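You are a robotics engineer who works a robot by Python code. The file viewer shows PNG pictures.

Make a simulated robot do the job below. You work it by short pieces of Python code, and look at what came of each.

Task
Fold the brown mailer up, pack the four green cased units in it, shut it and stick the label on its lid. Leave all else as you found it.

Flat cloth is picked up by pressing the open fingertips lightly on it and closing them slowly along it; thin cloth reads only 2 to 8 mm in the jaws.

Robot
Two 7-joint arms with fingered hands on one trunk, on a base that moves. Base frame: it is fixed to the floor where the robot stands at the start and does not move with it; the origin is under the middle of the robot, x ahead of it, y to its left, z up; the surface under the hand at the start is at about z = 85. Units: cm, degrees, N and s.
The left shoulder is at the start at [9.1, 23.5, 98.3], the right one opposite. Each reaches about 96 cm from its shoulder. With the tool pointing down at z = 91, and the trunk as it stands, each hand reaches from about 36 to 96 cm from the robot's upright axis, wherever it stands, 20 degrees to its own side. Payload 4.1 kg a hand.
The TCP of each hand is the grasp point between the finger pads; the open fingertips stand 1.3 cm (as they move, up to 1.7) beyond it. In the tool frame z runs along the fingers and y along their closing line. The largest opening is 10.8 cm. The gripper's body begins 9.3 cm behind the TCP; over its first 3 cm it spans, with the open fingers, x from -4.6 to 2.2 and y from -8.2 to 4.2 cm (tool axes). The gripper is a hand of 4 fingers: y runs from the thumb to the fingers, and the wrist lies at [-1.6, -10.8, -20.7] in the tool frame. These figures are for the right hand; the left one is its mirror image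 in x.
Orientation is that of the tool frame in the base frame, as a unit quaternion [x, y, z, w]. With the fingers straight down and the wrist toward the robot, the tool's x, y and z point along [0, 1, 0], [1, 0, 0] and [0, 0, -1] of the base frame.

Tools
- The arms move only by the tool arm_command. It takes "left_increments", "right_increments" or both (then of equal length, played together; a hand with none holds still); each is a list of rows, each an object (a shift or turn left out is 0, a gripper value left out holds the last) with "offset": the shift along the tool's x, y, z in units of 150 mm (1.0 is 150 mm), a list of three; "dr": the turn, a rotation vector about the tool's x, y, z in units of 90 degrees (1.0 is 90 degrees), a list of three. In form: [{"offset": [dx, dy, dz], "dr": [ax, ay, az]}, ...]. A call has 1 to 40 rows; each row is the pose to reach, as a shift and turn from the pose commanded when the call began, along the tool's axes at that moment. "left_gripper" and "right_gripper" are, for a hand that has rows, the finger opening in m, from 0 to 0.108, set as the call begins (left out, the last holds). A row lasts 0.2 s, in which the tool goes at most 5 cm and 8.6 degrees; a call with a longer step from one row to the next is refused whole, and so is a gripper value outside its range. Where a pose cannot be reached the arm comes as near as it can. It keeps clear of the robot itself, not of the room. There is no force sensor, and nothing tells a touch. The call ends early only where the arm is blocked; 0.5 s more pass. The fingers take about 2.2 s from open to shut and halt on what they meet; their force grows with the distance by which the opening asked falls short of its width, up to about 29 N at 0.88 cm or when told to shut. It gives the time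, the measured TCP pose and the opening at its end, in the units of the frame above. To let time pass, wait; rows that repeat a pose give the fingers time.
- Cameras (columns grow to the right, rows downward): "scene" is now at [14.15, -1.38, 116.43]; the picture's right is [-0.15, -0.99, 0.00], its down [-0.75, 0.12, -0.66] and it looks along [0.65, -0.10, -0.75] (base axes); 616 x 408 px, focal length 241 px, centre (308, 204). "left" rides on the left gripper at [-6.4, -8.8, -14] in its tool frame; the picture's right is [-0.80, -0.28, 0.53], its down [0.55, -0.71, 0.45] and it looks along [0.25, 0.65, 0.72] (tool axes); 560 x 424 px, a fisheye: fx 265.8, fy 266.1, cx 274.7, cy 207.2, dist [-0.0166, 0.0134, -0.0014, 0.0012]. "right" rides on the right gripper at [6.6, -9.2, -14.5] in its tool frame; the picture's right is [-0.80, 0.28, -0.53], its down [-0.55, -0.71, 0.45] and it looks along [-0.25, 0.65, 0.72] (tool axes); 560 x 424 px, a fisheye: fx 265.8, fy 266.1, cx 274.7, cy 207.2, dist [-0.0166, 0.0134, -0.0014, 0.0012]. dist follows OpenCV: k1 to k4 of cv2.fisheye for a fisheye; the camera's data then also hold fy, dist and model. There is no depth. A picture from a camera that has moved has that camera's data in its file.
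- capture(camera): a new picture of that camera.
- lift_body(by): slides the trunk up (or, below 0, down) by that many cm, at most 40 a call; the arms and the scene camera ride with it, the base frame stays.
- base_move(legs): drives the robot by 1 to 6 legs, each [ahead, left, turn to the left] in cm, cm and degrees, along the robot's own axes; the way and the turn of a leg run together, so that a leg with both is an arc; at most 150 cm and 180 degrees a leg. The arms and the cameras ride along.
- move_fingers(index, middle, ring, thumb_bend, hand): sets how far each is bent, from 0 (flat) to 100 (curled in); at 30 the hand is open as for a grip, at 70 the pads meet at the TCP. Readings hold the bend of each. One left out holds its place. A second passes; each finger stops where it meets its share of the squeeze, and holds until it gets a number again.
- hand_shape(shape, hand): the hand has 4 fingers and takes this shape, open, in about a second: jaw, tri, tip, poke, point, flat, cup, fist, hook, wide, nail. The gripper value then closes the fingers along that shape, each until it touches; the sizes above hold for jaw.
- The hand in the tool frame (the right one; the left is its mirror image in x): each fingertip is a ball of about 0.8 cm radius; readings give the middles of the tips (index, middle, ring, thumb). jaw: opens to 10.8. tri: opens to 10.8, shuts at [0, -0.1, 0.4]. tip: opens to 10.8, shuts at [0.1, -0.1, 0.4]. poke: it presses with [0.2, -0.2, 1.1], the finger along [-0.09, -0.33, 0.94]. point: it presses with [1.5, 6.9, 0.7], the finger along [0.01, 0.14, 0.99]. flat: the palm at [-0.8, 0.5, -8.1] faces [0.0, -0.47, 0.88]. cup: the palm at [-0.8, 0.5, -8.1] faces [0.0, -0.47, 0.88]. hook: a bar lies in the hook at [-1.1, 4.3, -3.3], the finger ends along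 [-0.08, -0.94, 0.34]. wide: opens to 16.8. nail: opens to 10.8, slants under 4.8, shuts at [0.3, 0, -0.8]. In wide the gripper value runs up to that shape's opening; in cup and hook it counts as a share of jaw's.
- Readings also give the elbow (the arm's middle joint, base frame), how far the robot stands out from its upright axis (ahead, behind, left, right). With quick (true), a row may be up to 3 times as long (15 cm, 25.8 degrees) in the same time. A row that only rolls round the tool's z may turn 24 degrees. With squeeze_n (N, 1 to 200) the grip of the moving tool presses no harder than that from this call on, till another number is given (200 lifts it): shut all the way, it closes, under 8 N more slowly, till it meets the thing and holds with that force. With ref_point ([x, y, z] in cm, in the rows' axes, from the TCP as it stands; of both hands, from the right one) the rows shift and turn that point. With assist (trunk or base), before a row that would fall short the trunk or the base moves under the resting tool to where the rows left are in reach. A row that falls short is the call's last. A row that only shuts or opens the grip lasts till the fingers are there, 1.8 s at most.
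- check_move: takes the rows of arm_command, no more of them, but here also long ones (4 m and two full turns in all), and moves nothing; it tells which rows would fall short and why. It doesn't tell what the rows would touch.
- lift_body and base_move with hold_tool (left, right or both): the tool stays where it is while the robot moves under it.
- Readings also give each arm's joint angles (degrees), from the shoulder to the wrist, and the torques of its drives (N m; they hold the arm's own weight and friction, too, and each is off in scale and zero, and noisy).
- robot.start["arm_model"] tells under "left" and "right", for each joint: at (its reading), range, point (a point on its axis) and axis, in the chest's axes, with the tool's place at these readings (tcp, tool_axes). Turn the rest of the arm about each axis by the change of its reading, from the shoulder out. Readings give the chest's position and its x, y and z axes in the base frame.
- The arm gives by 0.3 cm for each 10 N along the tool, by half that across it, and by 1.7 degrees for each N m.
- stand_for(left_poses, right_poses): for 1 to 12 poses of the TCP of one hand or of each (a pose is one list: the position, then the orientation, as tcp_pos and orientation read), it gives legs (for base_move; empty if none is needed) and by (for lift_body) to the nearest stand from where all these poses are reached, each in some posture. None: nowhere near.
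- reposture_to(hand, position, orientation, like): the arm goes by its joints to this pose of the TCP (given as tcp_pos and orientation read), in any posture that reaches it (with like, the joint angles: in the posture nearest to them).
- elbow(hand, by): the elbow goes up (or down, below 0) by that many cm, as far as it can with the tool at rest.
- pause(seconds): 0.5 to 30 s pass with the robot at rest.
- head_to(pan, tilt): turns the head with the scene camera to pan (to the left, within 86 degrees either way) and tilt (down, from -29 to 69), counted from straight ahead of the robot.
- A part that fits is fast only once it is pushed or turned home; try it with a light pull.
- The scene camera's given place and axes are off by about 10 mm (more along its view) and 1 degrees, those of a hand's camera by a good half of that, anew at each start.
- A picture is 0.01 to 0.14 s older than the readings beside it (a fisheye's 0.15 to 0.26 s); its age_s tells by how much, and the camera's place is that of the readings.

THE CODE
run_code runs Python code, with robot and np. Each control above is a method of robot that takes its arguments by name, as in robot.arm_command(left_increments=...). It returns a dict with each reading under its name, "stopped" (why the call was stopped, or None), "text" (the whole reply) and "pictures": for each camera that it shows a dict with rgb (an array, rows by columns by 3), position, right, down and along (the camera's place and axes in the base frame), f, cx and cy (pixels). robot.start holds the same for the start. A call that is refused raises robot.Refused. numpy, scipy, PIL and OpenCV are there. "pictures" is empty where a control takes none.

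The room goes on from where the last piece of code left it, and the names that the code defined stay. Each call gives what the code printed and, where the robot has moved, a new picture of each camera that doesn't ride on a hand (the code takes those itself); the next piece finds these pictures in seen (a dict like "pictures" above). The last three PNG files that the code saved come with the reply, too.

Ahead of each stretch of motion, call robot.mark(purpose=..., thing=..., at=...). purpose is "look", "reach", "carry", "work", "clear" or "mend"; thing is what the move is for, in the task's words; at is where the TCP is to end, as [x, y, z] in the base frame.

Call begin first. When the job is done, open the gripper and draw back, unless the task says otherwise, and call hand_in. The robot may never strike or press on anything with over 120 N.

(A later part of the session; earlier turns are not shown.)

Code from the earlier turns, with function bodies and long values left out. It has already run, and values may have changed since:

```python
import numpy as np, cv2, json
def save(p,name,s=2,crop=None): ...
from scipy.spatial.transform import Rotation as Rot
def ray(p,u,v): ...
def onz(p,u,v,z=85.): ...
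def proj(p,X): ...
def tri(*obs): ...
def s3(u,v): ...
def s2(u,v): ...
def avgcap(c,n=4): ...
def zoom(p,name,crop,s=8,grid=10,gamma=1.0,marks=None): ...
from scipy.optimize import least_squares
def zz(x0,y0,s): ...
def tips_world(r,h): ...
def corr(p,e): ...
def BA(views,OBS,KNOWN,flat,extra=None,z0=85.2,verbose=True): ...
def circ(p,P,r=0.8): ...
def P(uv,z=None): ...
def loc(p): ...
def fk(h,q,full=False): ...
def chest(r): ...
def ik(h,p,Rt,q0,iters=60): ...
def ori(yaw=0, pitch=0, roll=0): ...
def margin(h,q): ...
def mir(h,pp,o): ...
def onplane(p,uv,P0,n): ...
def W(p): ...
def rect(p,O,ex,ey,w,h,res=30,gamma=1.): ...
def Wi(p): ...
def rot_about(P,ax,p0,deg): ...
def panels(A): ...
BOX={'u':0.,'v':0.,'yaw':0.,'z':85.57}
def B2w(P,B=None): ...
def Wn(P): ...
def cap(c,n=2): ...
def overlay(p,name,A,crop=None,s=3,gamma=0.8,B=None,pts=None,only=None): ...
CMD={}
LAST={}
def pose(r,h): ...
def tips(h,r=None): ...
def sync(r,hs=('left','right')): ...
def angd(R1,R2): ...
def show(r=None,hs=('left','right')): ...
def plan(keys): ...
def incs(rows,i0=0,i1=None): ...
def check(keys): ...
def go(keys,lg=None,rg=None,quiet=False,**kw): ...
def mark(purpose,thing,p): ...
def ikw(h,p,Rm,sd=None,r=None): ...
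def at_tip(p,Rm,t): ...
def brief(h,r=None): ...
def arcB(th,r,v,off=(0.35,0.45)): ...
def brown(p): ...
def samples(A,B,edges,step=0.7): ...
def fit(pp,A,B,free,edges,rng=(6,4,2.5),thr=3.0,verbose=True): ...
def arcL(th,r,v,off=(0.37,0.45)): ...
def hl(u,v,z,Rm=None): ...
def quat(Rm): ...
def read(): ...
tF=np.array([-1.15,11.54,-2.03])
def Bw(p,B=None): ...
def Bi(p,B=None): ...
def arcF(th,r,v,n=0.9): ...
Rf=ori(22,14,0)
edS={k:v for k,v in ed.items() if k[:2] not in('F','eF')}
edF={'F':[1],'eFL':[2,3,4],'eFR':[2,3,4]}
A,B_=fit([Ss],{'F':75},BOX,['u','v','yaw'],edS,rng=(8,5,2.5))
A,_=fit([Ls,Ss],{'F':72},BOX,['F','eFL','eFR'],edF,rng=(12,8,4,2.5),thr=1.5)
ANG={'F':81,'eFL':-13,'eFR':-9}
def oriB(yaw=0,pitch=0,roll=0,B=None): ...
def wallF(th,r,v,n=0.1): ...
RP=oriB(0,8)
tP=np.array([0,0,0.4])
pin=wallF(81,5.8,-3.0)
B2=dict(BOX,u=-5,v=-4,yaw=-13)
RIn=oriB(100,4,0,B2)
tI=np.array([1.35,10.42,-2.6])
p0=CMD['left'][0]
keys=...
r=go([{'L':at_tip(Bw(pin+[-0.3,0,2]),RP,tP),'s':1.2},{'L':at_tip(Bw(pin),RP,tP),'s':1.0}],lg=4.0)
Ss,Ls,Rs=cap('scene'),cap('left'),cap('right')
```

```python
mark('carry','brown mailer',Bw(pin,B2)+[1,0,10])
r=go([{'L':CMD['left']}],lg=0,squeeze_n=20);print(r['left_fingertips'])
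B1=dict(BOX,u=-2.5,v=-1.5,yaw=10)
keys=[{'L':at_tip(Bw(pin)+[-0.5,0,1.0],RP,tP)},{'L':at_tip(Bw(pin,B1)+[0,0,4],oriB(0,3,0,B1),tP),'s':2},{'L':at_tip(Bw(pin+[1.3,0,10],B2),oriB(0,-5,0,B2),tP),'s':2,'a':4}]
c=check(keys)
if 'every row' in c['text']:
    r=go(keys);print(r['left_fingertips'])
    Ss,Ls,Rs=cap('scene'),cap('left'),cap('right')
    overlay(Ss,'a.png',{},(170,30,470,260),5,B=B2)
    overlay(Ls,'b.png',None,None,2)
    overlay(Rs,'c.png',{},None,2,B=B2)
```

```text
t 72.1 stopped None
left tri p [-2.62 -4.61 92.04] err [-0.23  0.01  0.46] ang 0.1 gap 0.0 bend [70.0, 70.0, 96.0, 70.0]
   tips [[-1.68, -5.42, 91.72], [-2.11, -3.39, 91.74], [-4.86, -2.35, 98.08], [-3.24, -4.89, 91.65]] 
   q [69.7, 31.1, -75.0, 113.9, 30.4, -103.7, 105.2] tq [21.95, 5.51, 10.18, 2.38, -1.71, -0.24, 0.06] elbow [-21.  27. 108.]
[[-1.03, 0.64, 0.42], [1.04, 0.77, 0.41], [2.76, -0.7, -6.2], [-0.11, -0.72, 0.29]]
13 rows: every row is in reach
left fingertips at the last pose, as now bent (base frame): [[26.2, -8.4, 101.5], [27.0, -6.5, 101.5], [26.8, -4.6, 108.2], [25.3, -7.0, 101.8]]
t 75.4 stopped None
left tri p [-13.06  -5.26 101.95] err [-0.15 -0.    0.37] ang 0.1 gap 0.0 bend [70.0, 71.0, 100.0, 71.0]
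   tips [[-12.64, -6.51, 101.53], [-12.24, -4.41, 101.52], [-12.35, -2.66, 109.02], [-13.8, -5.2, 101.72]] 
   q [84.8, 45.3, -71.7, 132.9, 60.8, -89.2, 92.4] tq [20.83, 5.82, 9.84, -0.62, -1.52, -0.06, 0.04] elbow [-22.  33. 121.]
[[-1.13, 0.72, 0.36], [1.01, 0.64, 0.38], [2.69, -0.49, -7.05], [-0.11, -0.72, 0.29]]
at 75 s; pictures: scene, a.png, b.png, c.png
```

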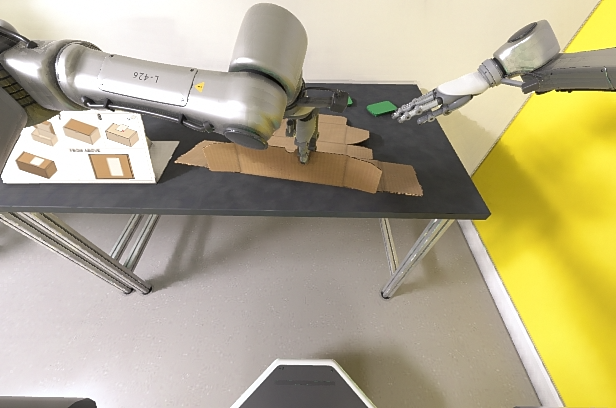

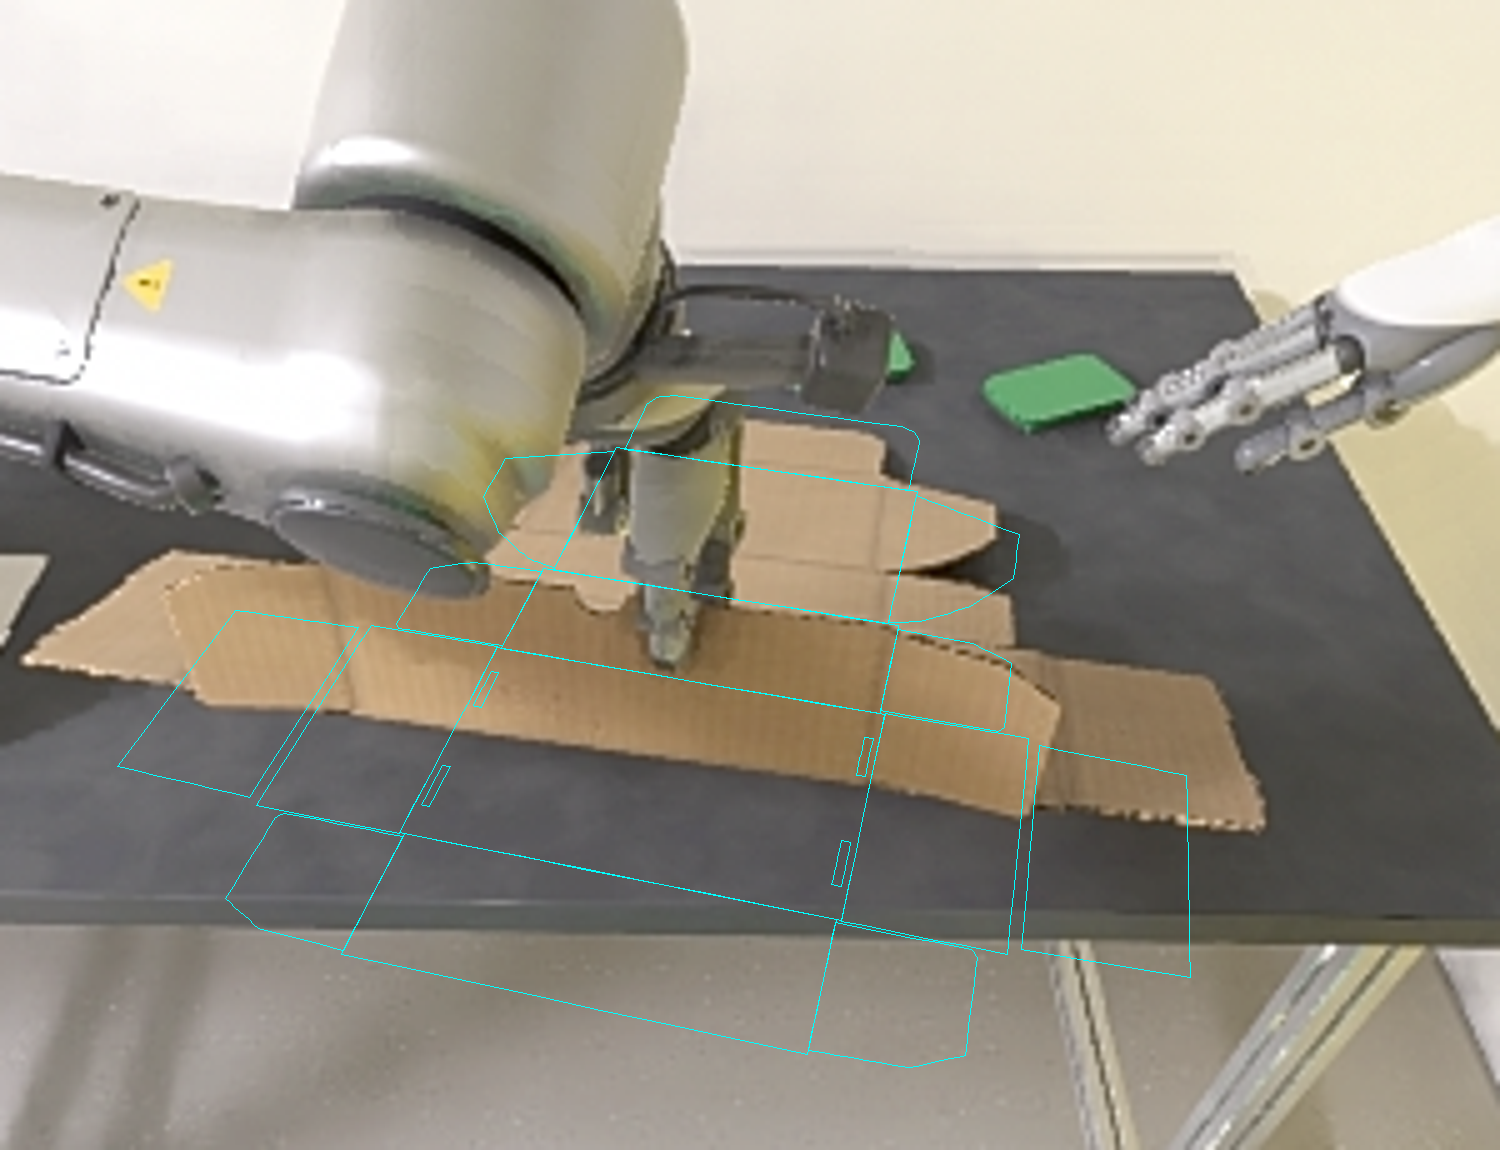

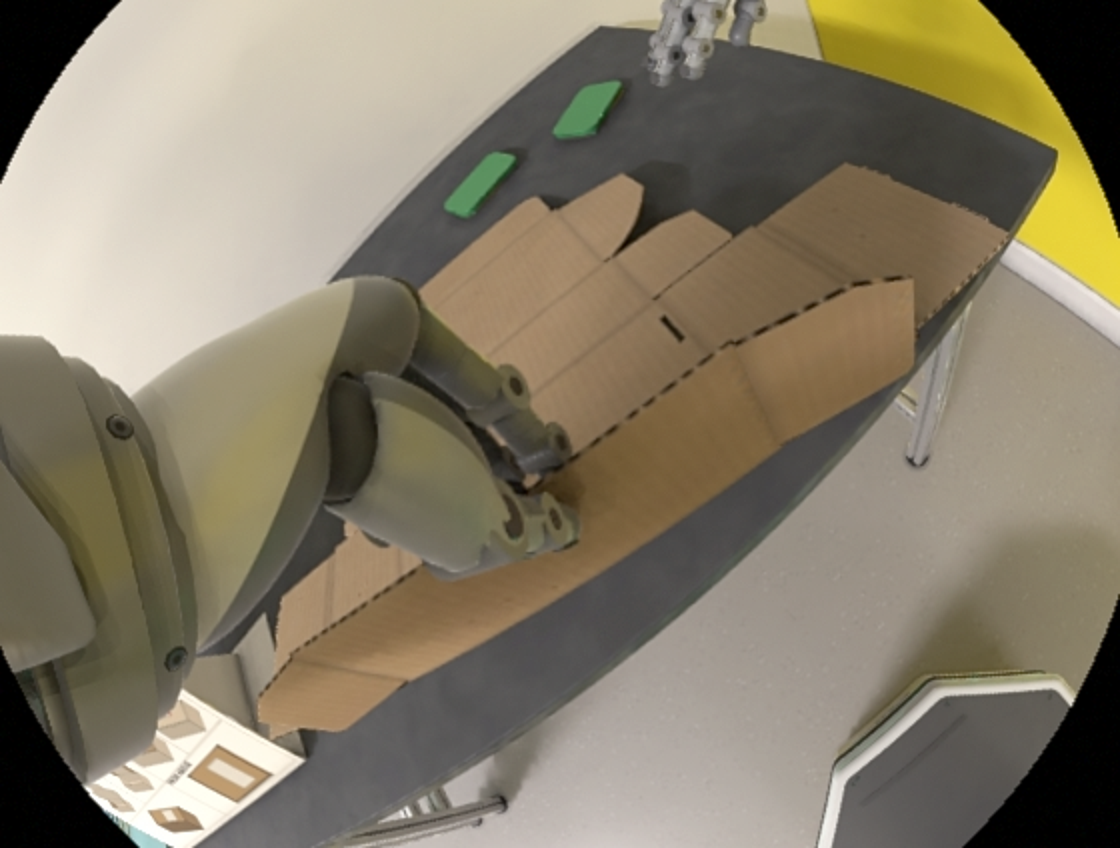

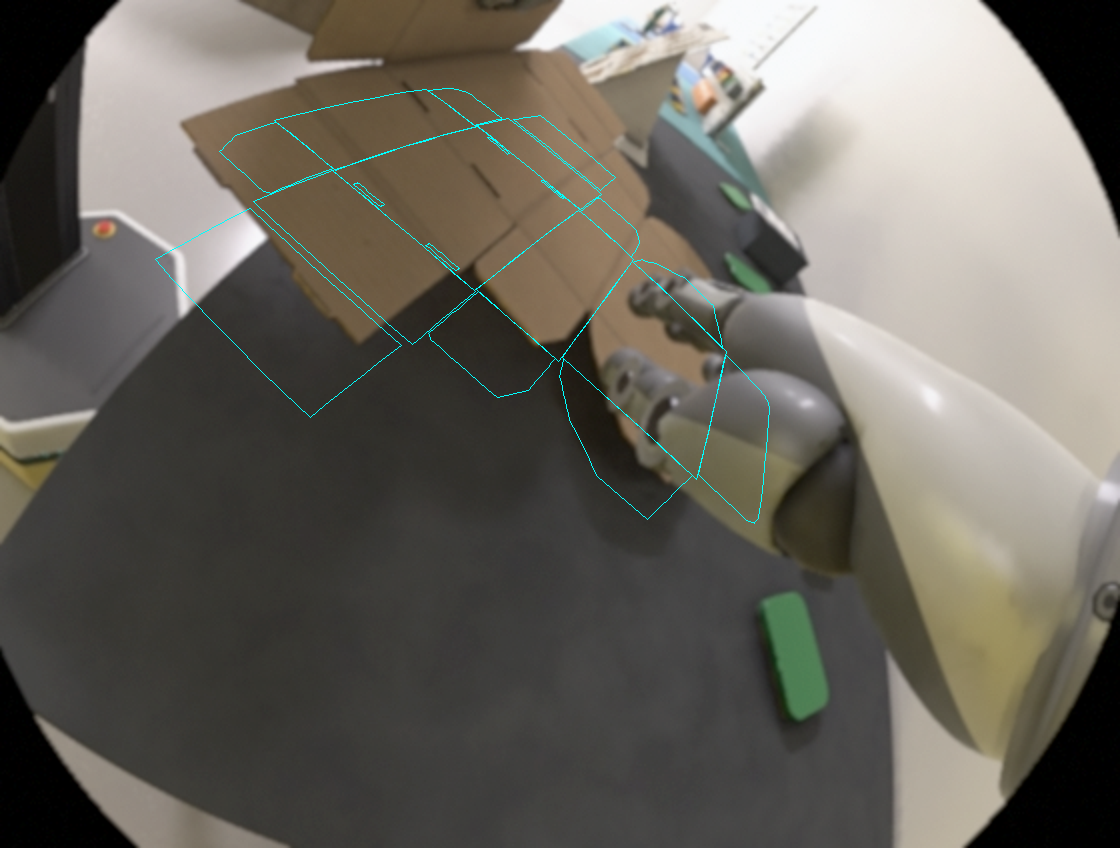

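```python
def BR(B): return Rot.from_euler('ZYX',[B['yaw'],B.get('pit',0),B.get('rol',0)],degrees=True)
def B2w(P,B=None):
    B=B or BOX;return BR(B).apply(np.array(P,float))+[B['u'],B['v'],B['z']]
def Bi(p,B=None):
    B=B or BOX;return BR(B).inv().apply(np.array(p,float)-[B['u'],B['v'],B['z']])
def fitp(obs,A,B,free):
    A=dict(A);B=dict(B)
    def setp(x):
        a=dict(A);b=dict(B)
        for k,val in zip(free,x): (b if k in B else a)[k]=val
        return a,b
    x0=np.array([B[k] if k in B else A.get(k,0.) for k in free],float)
    def res(x):
        a,b=setp(x);Pn=panels(a)
        return np.concatenate([proj(p,Wn(B2w(Pn[k][i],b)))[0]-np.array(uv) for p,k,i,uv in obs]+[(x-x0)/60])
    s=least_squares(res,x0,loss='soft_l1');a,b=setp(s.x)
    print({k:round(float(v),2) for k,v in zip(free,s.x)},'res',s.fun[:2*len(obs)].round(1))
    return a,b
za=zz(170,30,5);zh=zz(0,0,2)
obs=[(Ss,'IL',1,za(22,661)),(Ss,'IL',2,za(172,550)),(Ss,'IR',1,za(1264,829)),(Ss,'IR',2,za(1212,677)),(Ss,'dR',4,za(995,506)),(Ss,'eBR',3,za(1011,598)),(Ss,'eFR',3,za(1060,709)),
(Ls,'IR',2,zh(847,163)),(Ls,'IR',1,zh(1008,232)),(Ls,'dR',4,zh(623,174)),(Ls,'dR',3,zh(643,186)),(Ls,'eBR',3,zh(694,210)),(Ls,'eFR',3,zh(912,277)),(Ls,'F',1,zh(733,342)),
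(Rs,'IR',1,zh(180,124)),(Rs,'IR',2,zh(360,343)),(Rs,'eBR',3,zh(538,346))]
B3=dict(u=-6.3,v=-3.8,z=93.5,yaw=-10,pit=13,rol=0)
A3,B3=fitp(obs,{'F':82,'B':3,'eFR':-9,'eFL':-13},B3,['u','v','z','yaw','pit','rol','B','lid','F','eFR','SR'])
for nm,k in [('ear','eBR'),('B','B'),('dust','dR'),('inner','IR')]: print(nm,B2w(panels(A3)[k],B3).round(1).tolist())
overlay(Ss,'a.png',A3,(170,70,470,230),5,B=B3)
overlay(Rs,'c.png',A3,None,2,B=B3)
```

```text
{'u': -5.85, 'v': -3.62, 'z': 93.69, 'yaw': -9.49, 'pit': 14.52, 'rol': 0.12, 'B': 1.11, 'lid': 2.83, 'F': 81.93, 'eFR': -10.2, 'SR': 0.54} res [-0.  -0.3 -0.1  0.3  1.2 -0.2  0.4  0.5  0.5  0.4 -0.1  0.8  0.6 -0.7  0.  -0.4  1.9  1.2 -0.  -0.4  0.2  0.2 -0.2  0.8 -0.1  0.4  0.  -0.   0.1 -0.4  0.9
  1.2  1.2 -0.3]
ear [[-0.1, -16.5, 91.7], [-1.3, -23.2, 91.7], [-1.0, -23.6, 91.6], [4.5, -24.5, 90.2], [6.2, -22.3, 89.9], [7.2, -17.7, 89.9]]
B [[-0.4, -16.4, 91.7], [7.5, -17.7, 89.8], [11.4, 5.4, 89.9], [3.5, 6.7, 91.8]]
dust [[7.8, -17.1, 89.8], [8.0, -19.1, 89.7], [9.7, -22.3, 89.3], [12.9, -25.4, 88.6], [17.6, -26.2, 87.7], [21.5, -19.4, 87.2]]
inner [[-16.3, -23.2, 95.6], [-17.4, -31.3, 95.6], [-3.9, -33.5, 92.0], [-2.3, -25.5, 91.9]]
at 75 s; pictures: a.png, c.png
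```

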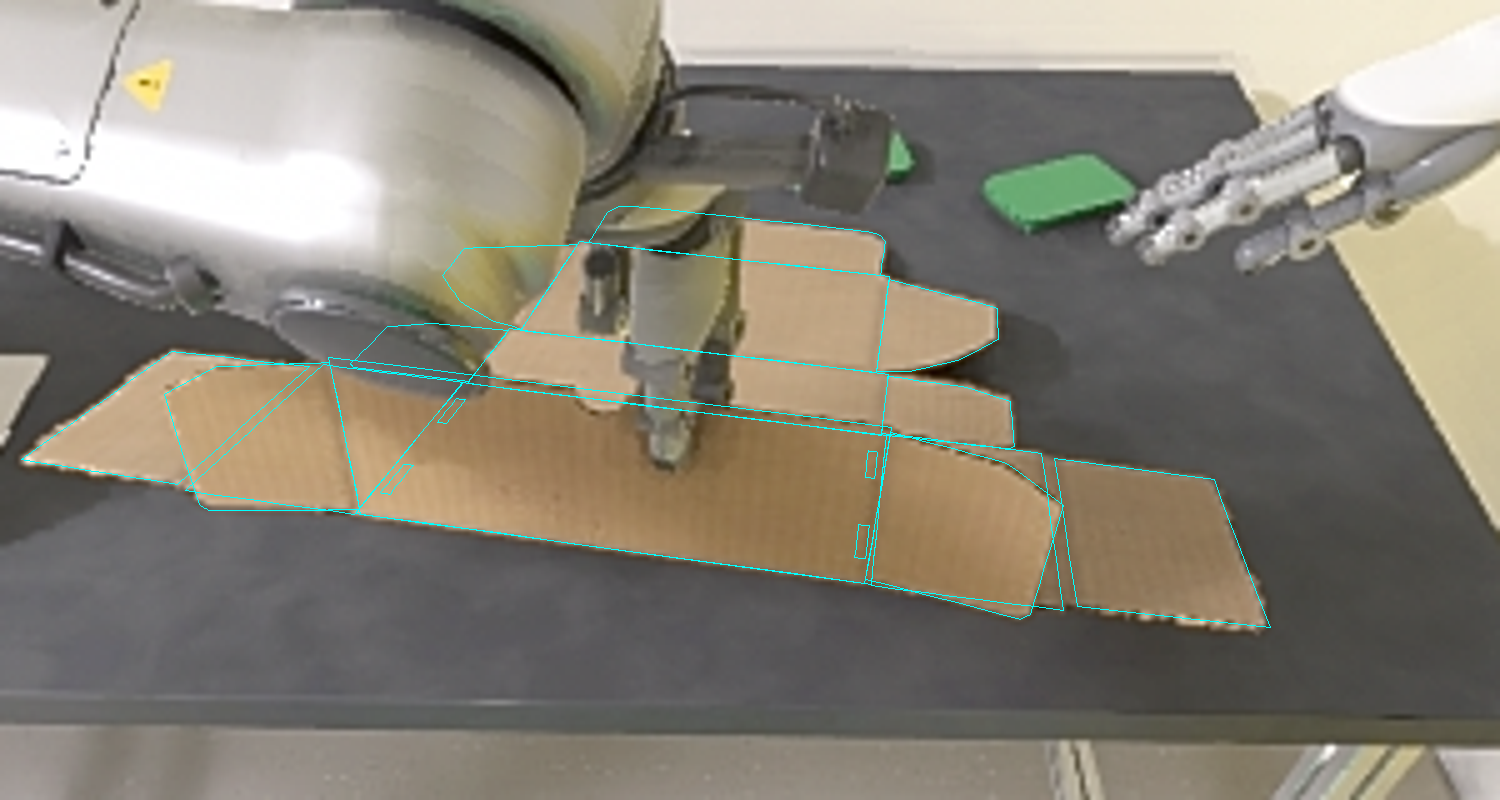

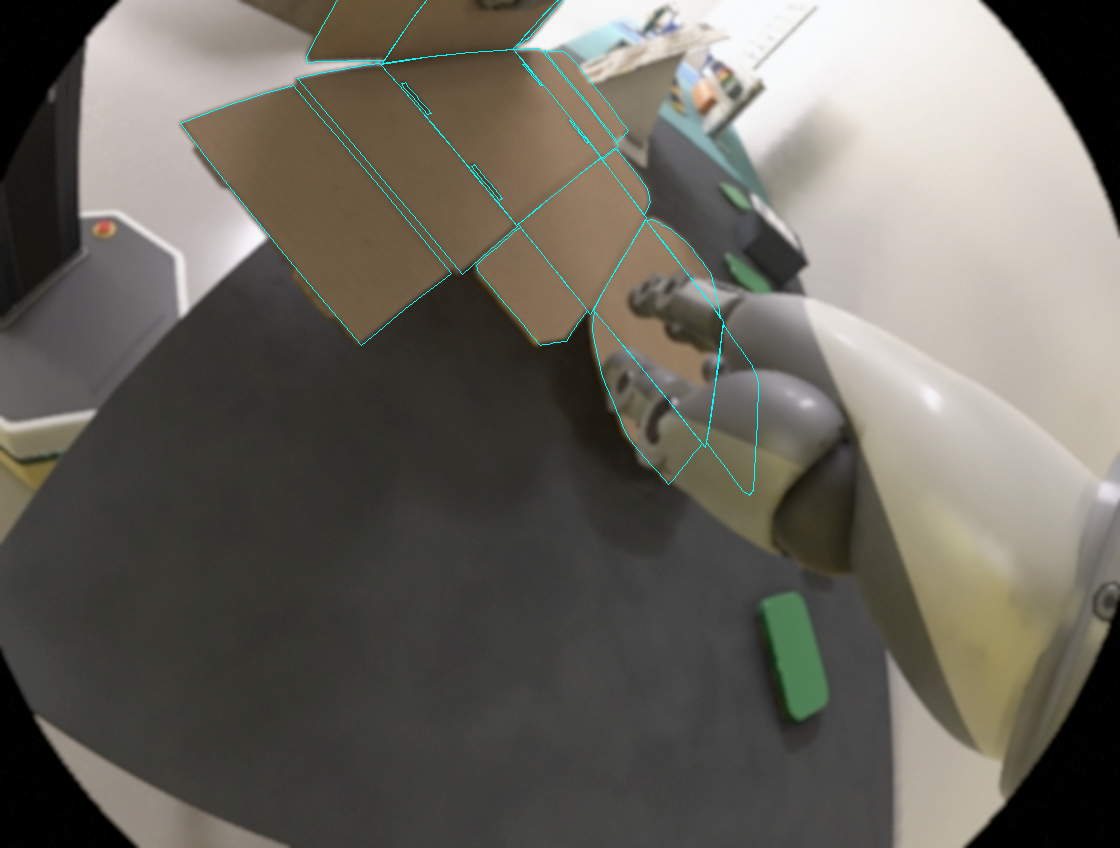

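```python
B4=dict(u=-5.8,v=-3.6,z=85.55,yaw=-9.5)
RIn=oriB(100,8,0,B4)
mark('reach','brown mailer: back wall',at_tip(Bw([13.8,-9.6,1.4],B4),RIn,tI)[0])
keys=[{'R':at_tip(Bw([15.6,-23.5,6],B4),RIn,tI),'s':3},{'R':at_tip(Bw([15.5,-22,1.8],B4),RIn,tI),'s':2.2},{'R':at_tip(Bw([15.2,-19,1.45],B4),RIn,tI),'s':2},{'R':at_tip(Bw([13.8,-9.6,1.45],B4),RIn,tI),'s':2}]
c=check(keys)
if 'every row' in c['text']:
    r=go(keys);print(Bi(tips('right'),B4))
    Ss,Ls,Rs=cap('scene'),cap('left'),cap('right')
    overlay(Ss,'a.png',A3,(170,70,470,230),5,B=B3)
    overlay(Ls,'b.png',A3,None,2,B=B3,pts=tips('right'))
    overlay(Rs,'c.png',A3,None,2,B=B3)
```

```text
13 rows: every row is in reach
right fingertips at the last pose, as now bent (base frame): [[43.6, -20.0, 87.1], [46.2, -19.1, 86.7], [48.4, -20.7, 86.8], [42.9, -25.0, 86.7]]
t 78.5 stopped None
right flat p [  7.59 -25.11  83.12] err [-0.07  0.18  0.14] ang 0.9 gap 10.36 bend [0.0, 0.0, 2.0, 70.0]
   tips [[6.61, -15.14, 87.22], [8.73, -14.03, 86.84], [11.06, -15.31, 86.66], [6.28, -20.3, 86.86]] 
   q [79.8, 41.4, -119.3, 44.9, 0.9, 61.7, 69.1] tq [27.8, 6.3, 8.07, -2.97, 1.57, 1.52, -0.23] elbow [-22. -45. 115.]
[[ 14.14  -9.33   1.67]
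 [ 16.05  -7.89   1.29]
 [ 18.56  -8.76   1.11]
 [ 14.67 -14.47   1.31]]
at 79 s; pictures: scene, a.png, b.png, c.png
```

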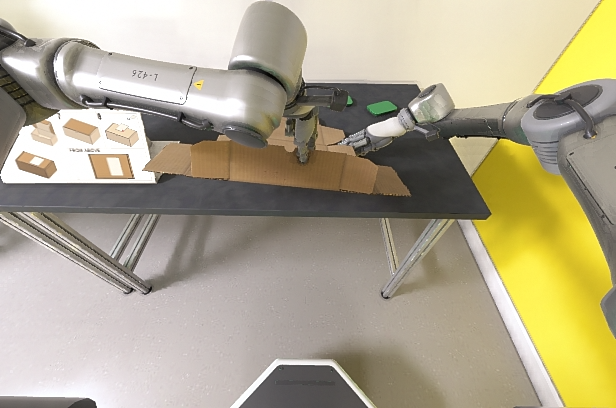

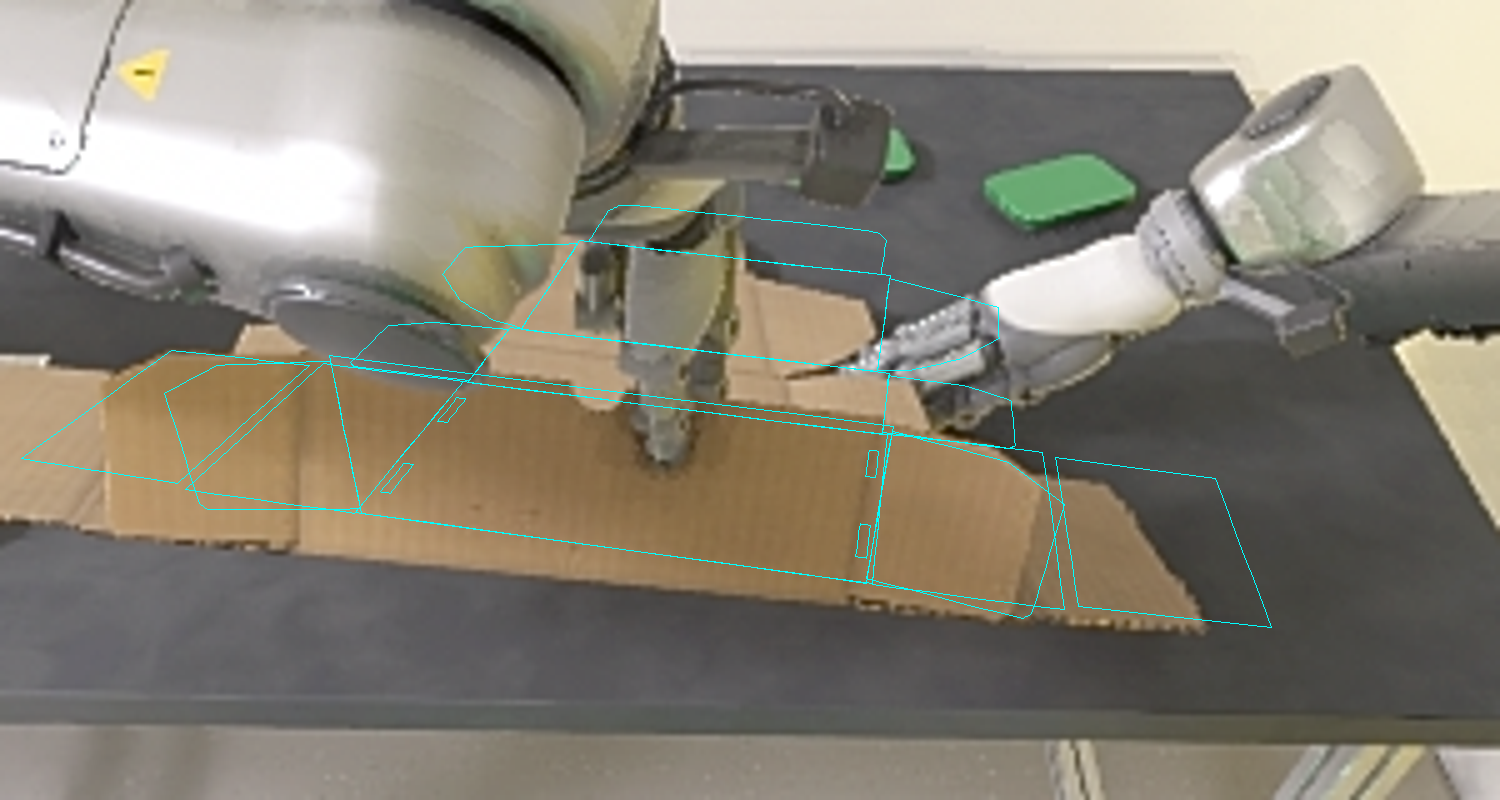

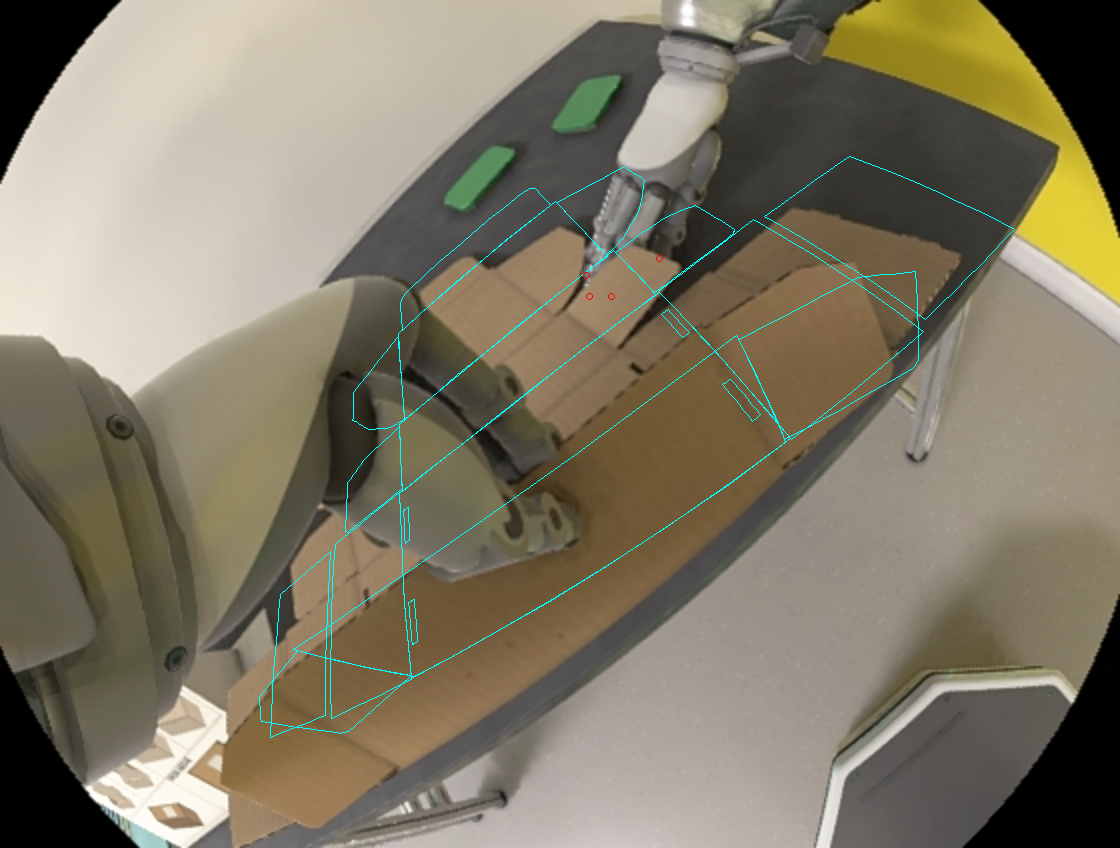

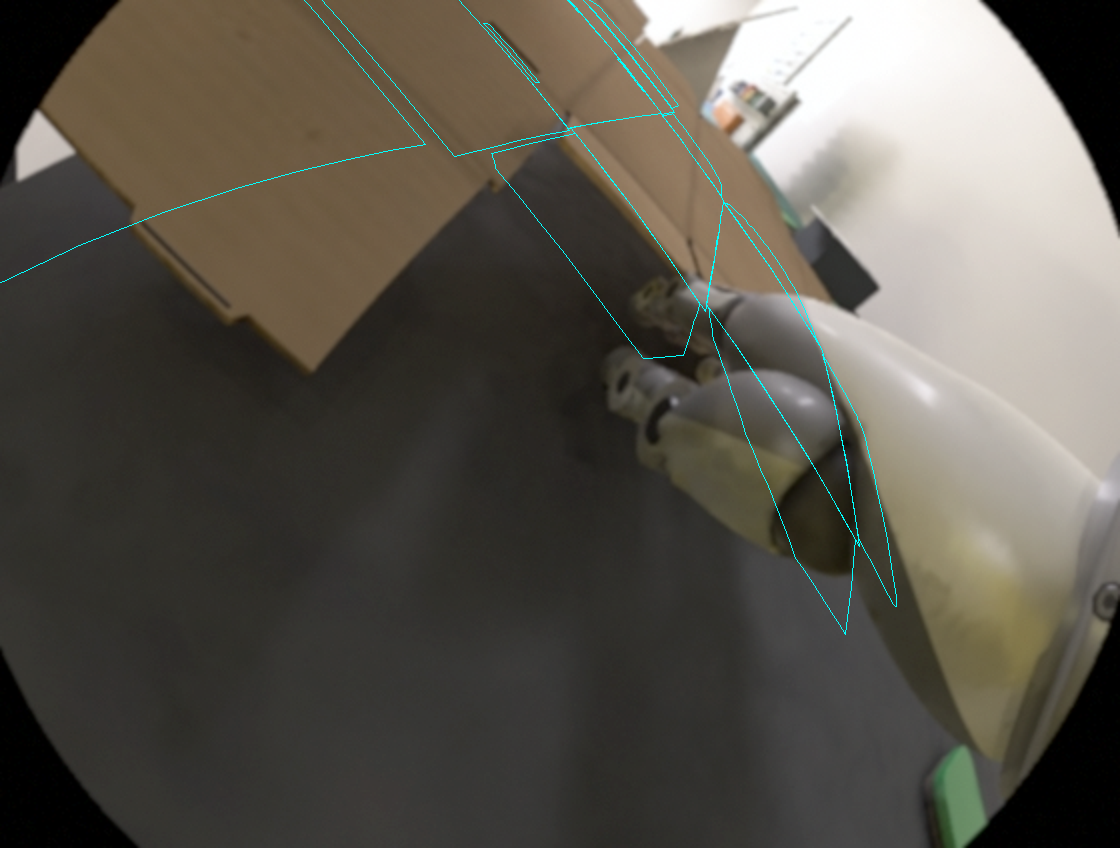

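```python
za=zz(170,70,5)
obs=[(Ss,'IR',1,za(1205,632)),(Ss,'IR',2,za(1108,485)),(Ss,'dR',4,za(868,300)),(Ss,'eFR',3,za(1040,478)),(Ss,'eFL',3,za(103,376)),(Ss,'F',3,za(298,552)),(Ss,'F',0,za(862,600)),(Ss,'dR',0,za(786,378)),
(Ls,'IR',2,zh(793,209)),(Ls,'IR',1,zh(960,256)),(Ls,'dR',4,zh(560,227)),(Ls,'eBR',2,zh(680,265)),(Ls,'eBR',0,zh(621,346)),(Ls,'dR',0,zh(564,311)),
(Rs,'IR',2,zh(313,372)),(Rs,'SR',2,zh(497,190)),(Rs,'eBR',0,zh(566,142))]
A5,B5=fitp(obs,dict(A3),dict(B3,yaw=0),['u','v','z','yaw','pit','rol','B','lid','F','eFR','eFL','eBR','dR'])
print(Bi(tips('right'),B5),Bi(tips('left'),B5))
for nm,k in [('ear','eBR'),('B','B'),('innerL','IL'),('inner','IR'),('tuck','tuck')]: print(nm,B2w(panels(A5)[k],B5).round(1).tolist())
overlay(Ss,'a.png',A5,(120,70,470,230),4.5,B=B5)
overlay(Rs,'c.png',A5,None,2,B=B5)
print(LAST['r']['chest position']);show()
```

```text
{'u': -8.74, 'v': -0.78, 'z': 94.61, 'yaw': 3.38, 'pit': 15.81, 'rol': 8.13, 'B': 6.72, 'lid': 8.11, 'F': 109.37, 'eFR': -17.38, 'eFL': -15.18, 'eBR': 15.28, 'dR': -12.24} res [  0.5  -1.    0.1   0.8  -0.3   1.1  -1.2   0.5   0.4   0.5  -0.3  -0.2  -4.2   0.5  -2.2  -0.3   1.2  -0.8   1.5  -1.5  -0.2  -0.6  -0.3   0.3  -1.7   2.5
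  -4.2   1.3  -1.3   0.4   1.3   1.3   0.8 -10.4]
[[ 15.94 -15.53  -0.99]
 [ 18.15 -14.53  -0.89]
 [ 20.36 -15.86  -0.25]
 [ 15.44 -20.68  -0.77]] [[-5.77 -4.33  6.12]
 [-5.77 -2.48  6.04]
 [-7.59  0.29 12.98]
 [-7.2  -3.16  5.93]]
ear [[-0.8, -11.9, 90.9], [-0.4, -18.7, 91.7], [-0.0, -19.1, 91.7], [5.7, -18.8, 90.8], [6.8, -16.3, 90.3], [6.7, -11.6, 89.6]]
B [[-1.1, -12.0, 90.9], [7.1, -11.6, 89.6], [6.6, 11.6, 92.8], [-1.5, 11.3, 94.1]]
innerL [[-16.2, 19.6, 99.5], [-16.1, 27.7, 100.5], [-2.6, 28.5, 96.7], [-2.1, 20.4, 95.5]]
inner [[-15.4, -22.0, 93.8], [-14.9, -30.1, 92.7], [-1.3, -29.3, 88.9], [-1.2, -21.2, 89.8]]
tuck [[21.9, -10.0, 89.5], [28.3, -9.8, 89.4], [29.4, -9.3, 89.4], [29.9, -8.2, 89.5], [29.6, 9.2, 91.9], [29.0, 10.3, 92.1], [27.9, 10.8, 92.2], [21.5, 10.6, 92.3]]
[-26.45, -0.71, 116.86]
t 78.5 stopped None
left tri p [-13.2   -5.13 102.01] err [-0.29  0.13  0.43] ang 0.4 gap 0.0 bend [67.0, 71.0, 100.0, 71.0]
   tips [[-12.5, -6.17, 101.42], [-12.56, -4.33, 101.6], [-12.43, -2.55, 109.08], [-13.95, -5.07, 101.79]] 
   q [85.0, 45.5, -71.5, 132.9, 61.5, -89.5, 92.4] tq [21.37, 5.13, 10.97, -1.93, -2.5, 0.5, 0.09] elbow [-22.  33. 122.]
right flat p [  7.59 -25.11  83.12] err [-0.07  0.18  0.14] ang 0.9 gap 10.36 bend [0.0, 0.0, 2.0, 70.0]
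   tips [[6.61, -15.14, 87.22], [8.73, -14.03, 86.84], [11.06, -15.31, 86.66], [6.28, -20.3, 86.86]] 
   q [79.8, 41.4, -119.3, 44.9, 0.9, 61.7, 69.1] tq [27.8, 6.3, 8.07, -2.97, 1.57, 1.52, -0.23] elbow [-22. -45. 115.]
at 79 s; pictures: a.png, c.png
```

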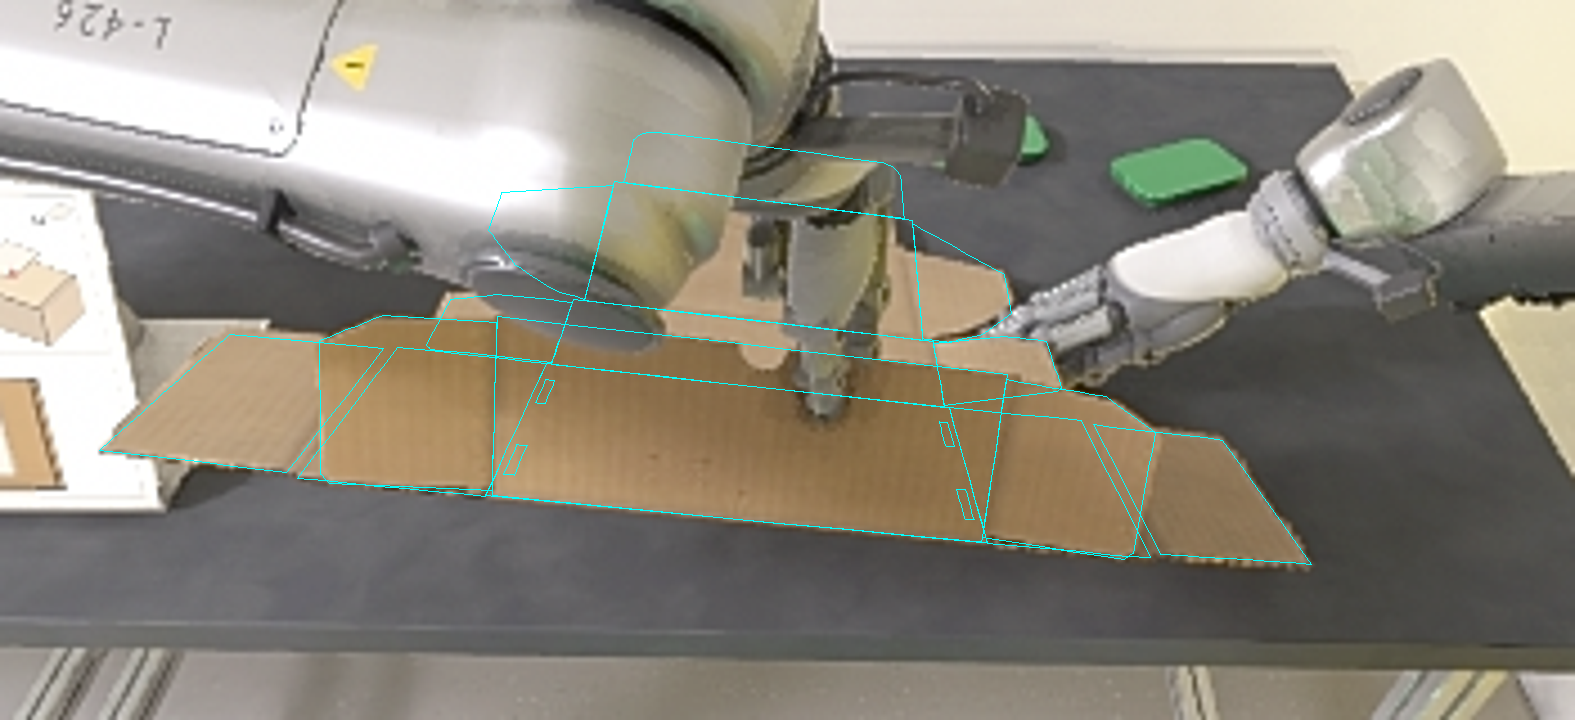

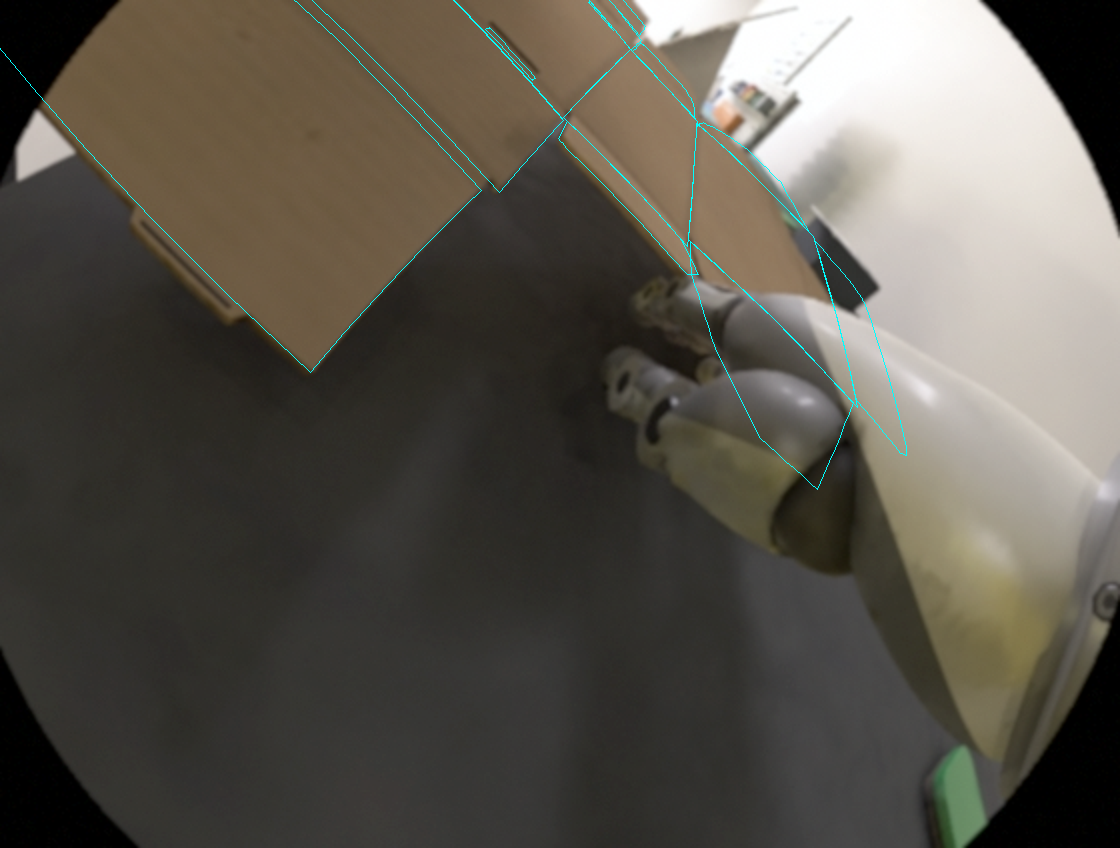

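```python
mark('mend','brown mailer: back wall',at_tip(Bw([12.6,-21.5,1.45],B4),RIn,tI)[0])
pL0=CMD['left'][0]
keys=[{'R':at_tip(Bw([14.2,-15,1.45],B4),RIn,tI),'s':2},{'R':at_tip(Bw([13,-21.5,1.45],B4),RIn,tI),'L':(pL0+[0.8,0,3],None),'s':1.8}]
r=go(keys)
Ss,Ls,Rs=cap('scene'),cap('left'),cap('right')
overlay(Ss,'a.png',None,(170,60,470,230),5,B=B3)
overlay(Ls,'b.png',None,None,2,B=B3,pts=tips('right'))
overlay(Rs,'c.png',None,None,2,B=B3)
```

```text
t 80.5 stopped None
left tri p [-12.34  -5.23 105.06] err [-0.24  0.02  0.48] ang 0.1 gap 0.0 bend [70.0, 70.0, 100.0, 71.0]
   tips [[-11.92, -6.28, 104.61], [-11.52, -4.44, 104.65], [-11.63, -2.63, 112.13], [-13.09, -5.17, 104.83]] 
   q [87.6, 46.2, -68.8, 131.3, 65.5, -89.7, 90.4] tq [20.16, 6.44, 9.35, -1.04, -1.67, 0.08, 0.02] elbow [-22.  33. 123.]
right flat p [  4.63 -36.92  82.87] err [-0.28 -0.03 -0.11] ang 0.4 gap 0.0 bend [0.0, 0.0, 0.0, 70.0]
   tips [[3.3, -27.04, 87.02], [5.64, -25.83, 86.58], [8.09, -26.95, 86.92], [3.25, -32.12, 86.59]] 
   q [77.1, 51.2, -120.7, 45.9, 1.0, 68.2, 61.0] tq [26.31, 9.41, 6.45, -4.96, 1.33, 0.44, -0.03] elbow [-25. -50. 115.]
at 80 s; pictures: scene, a.png, b.png, c.png
```

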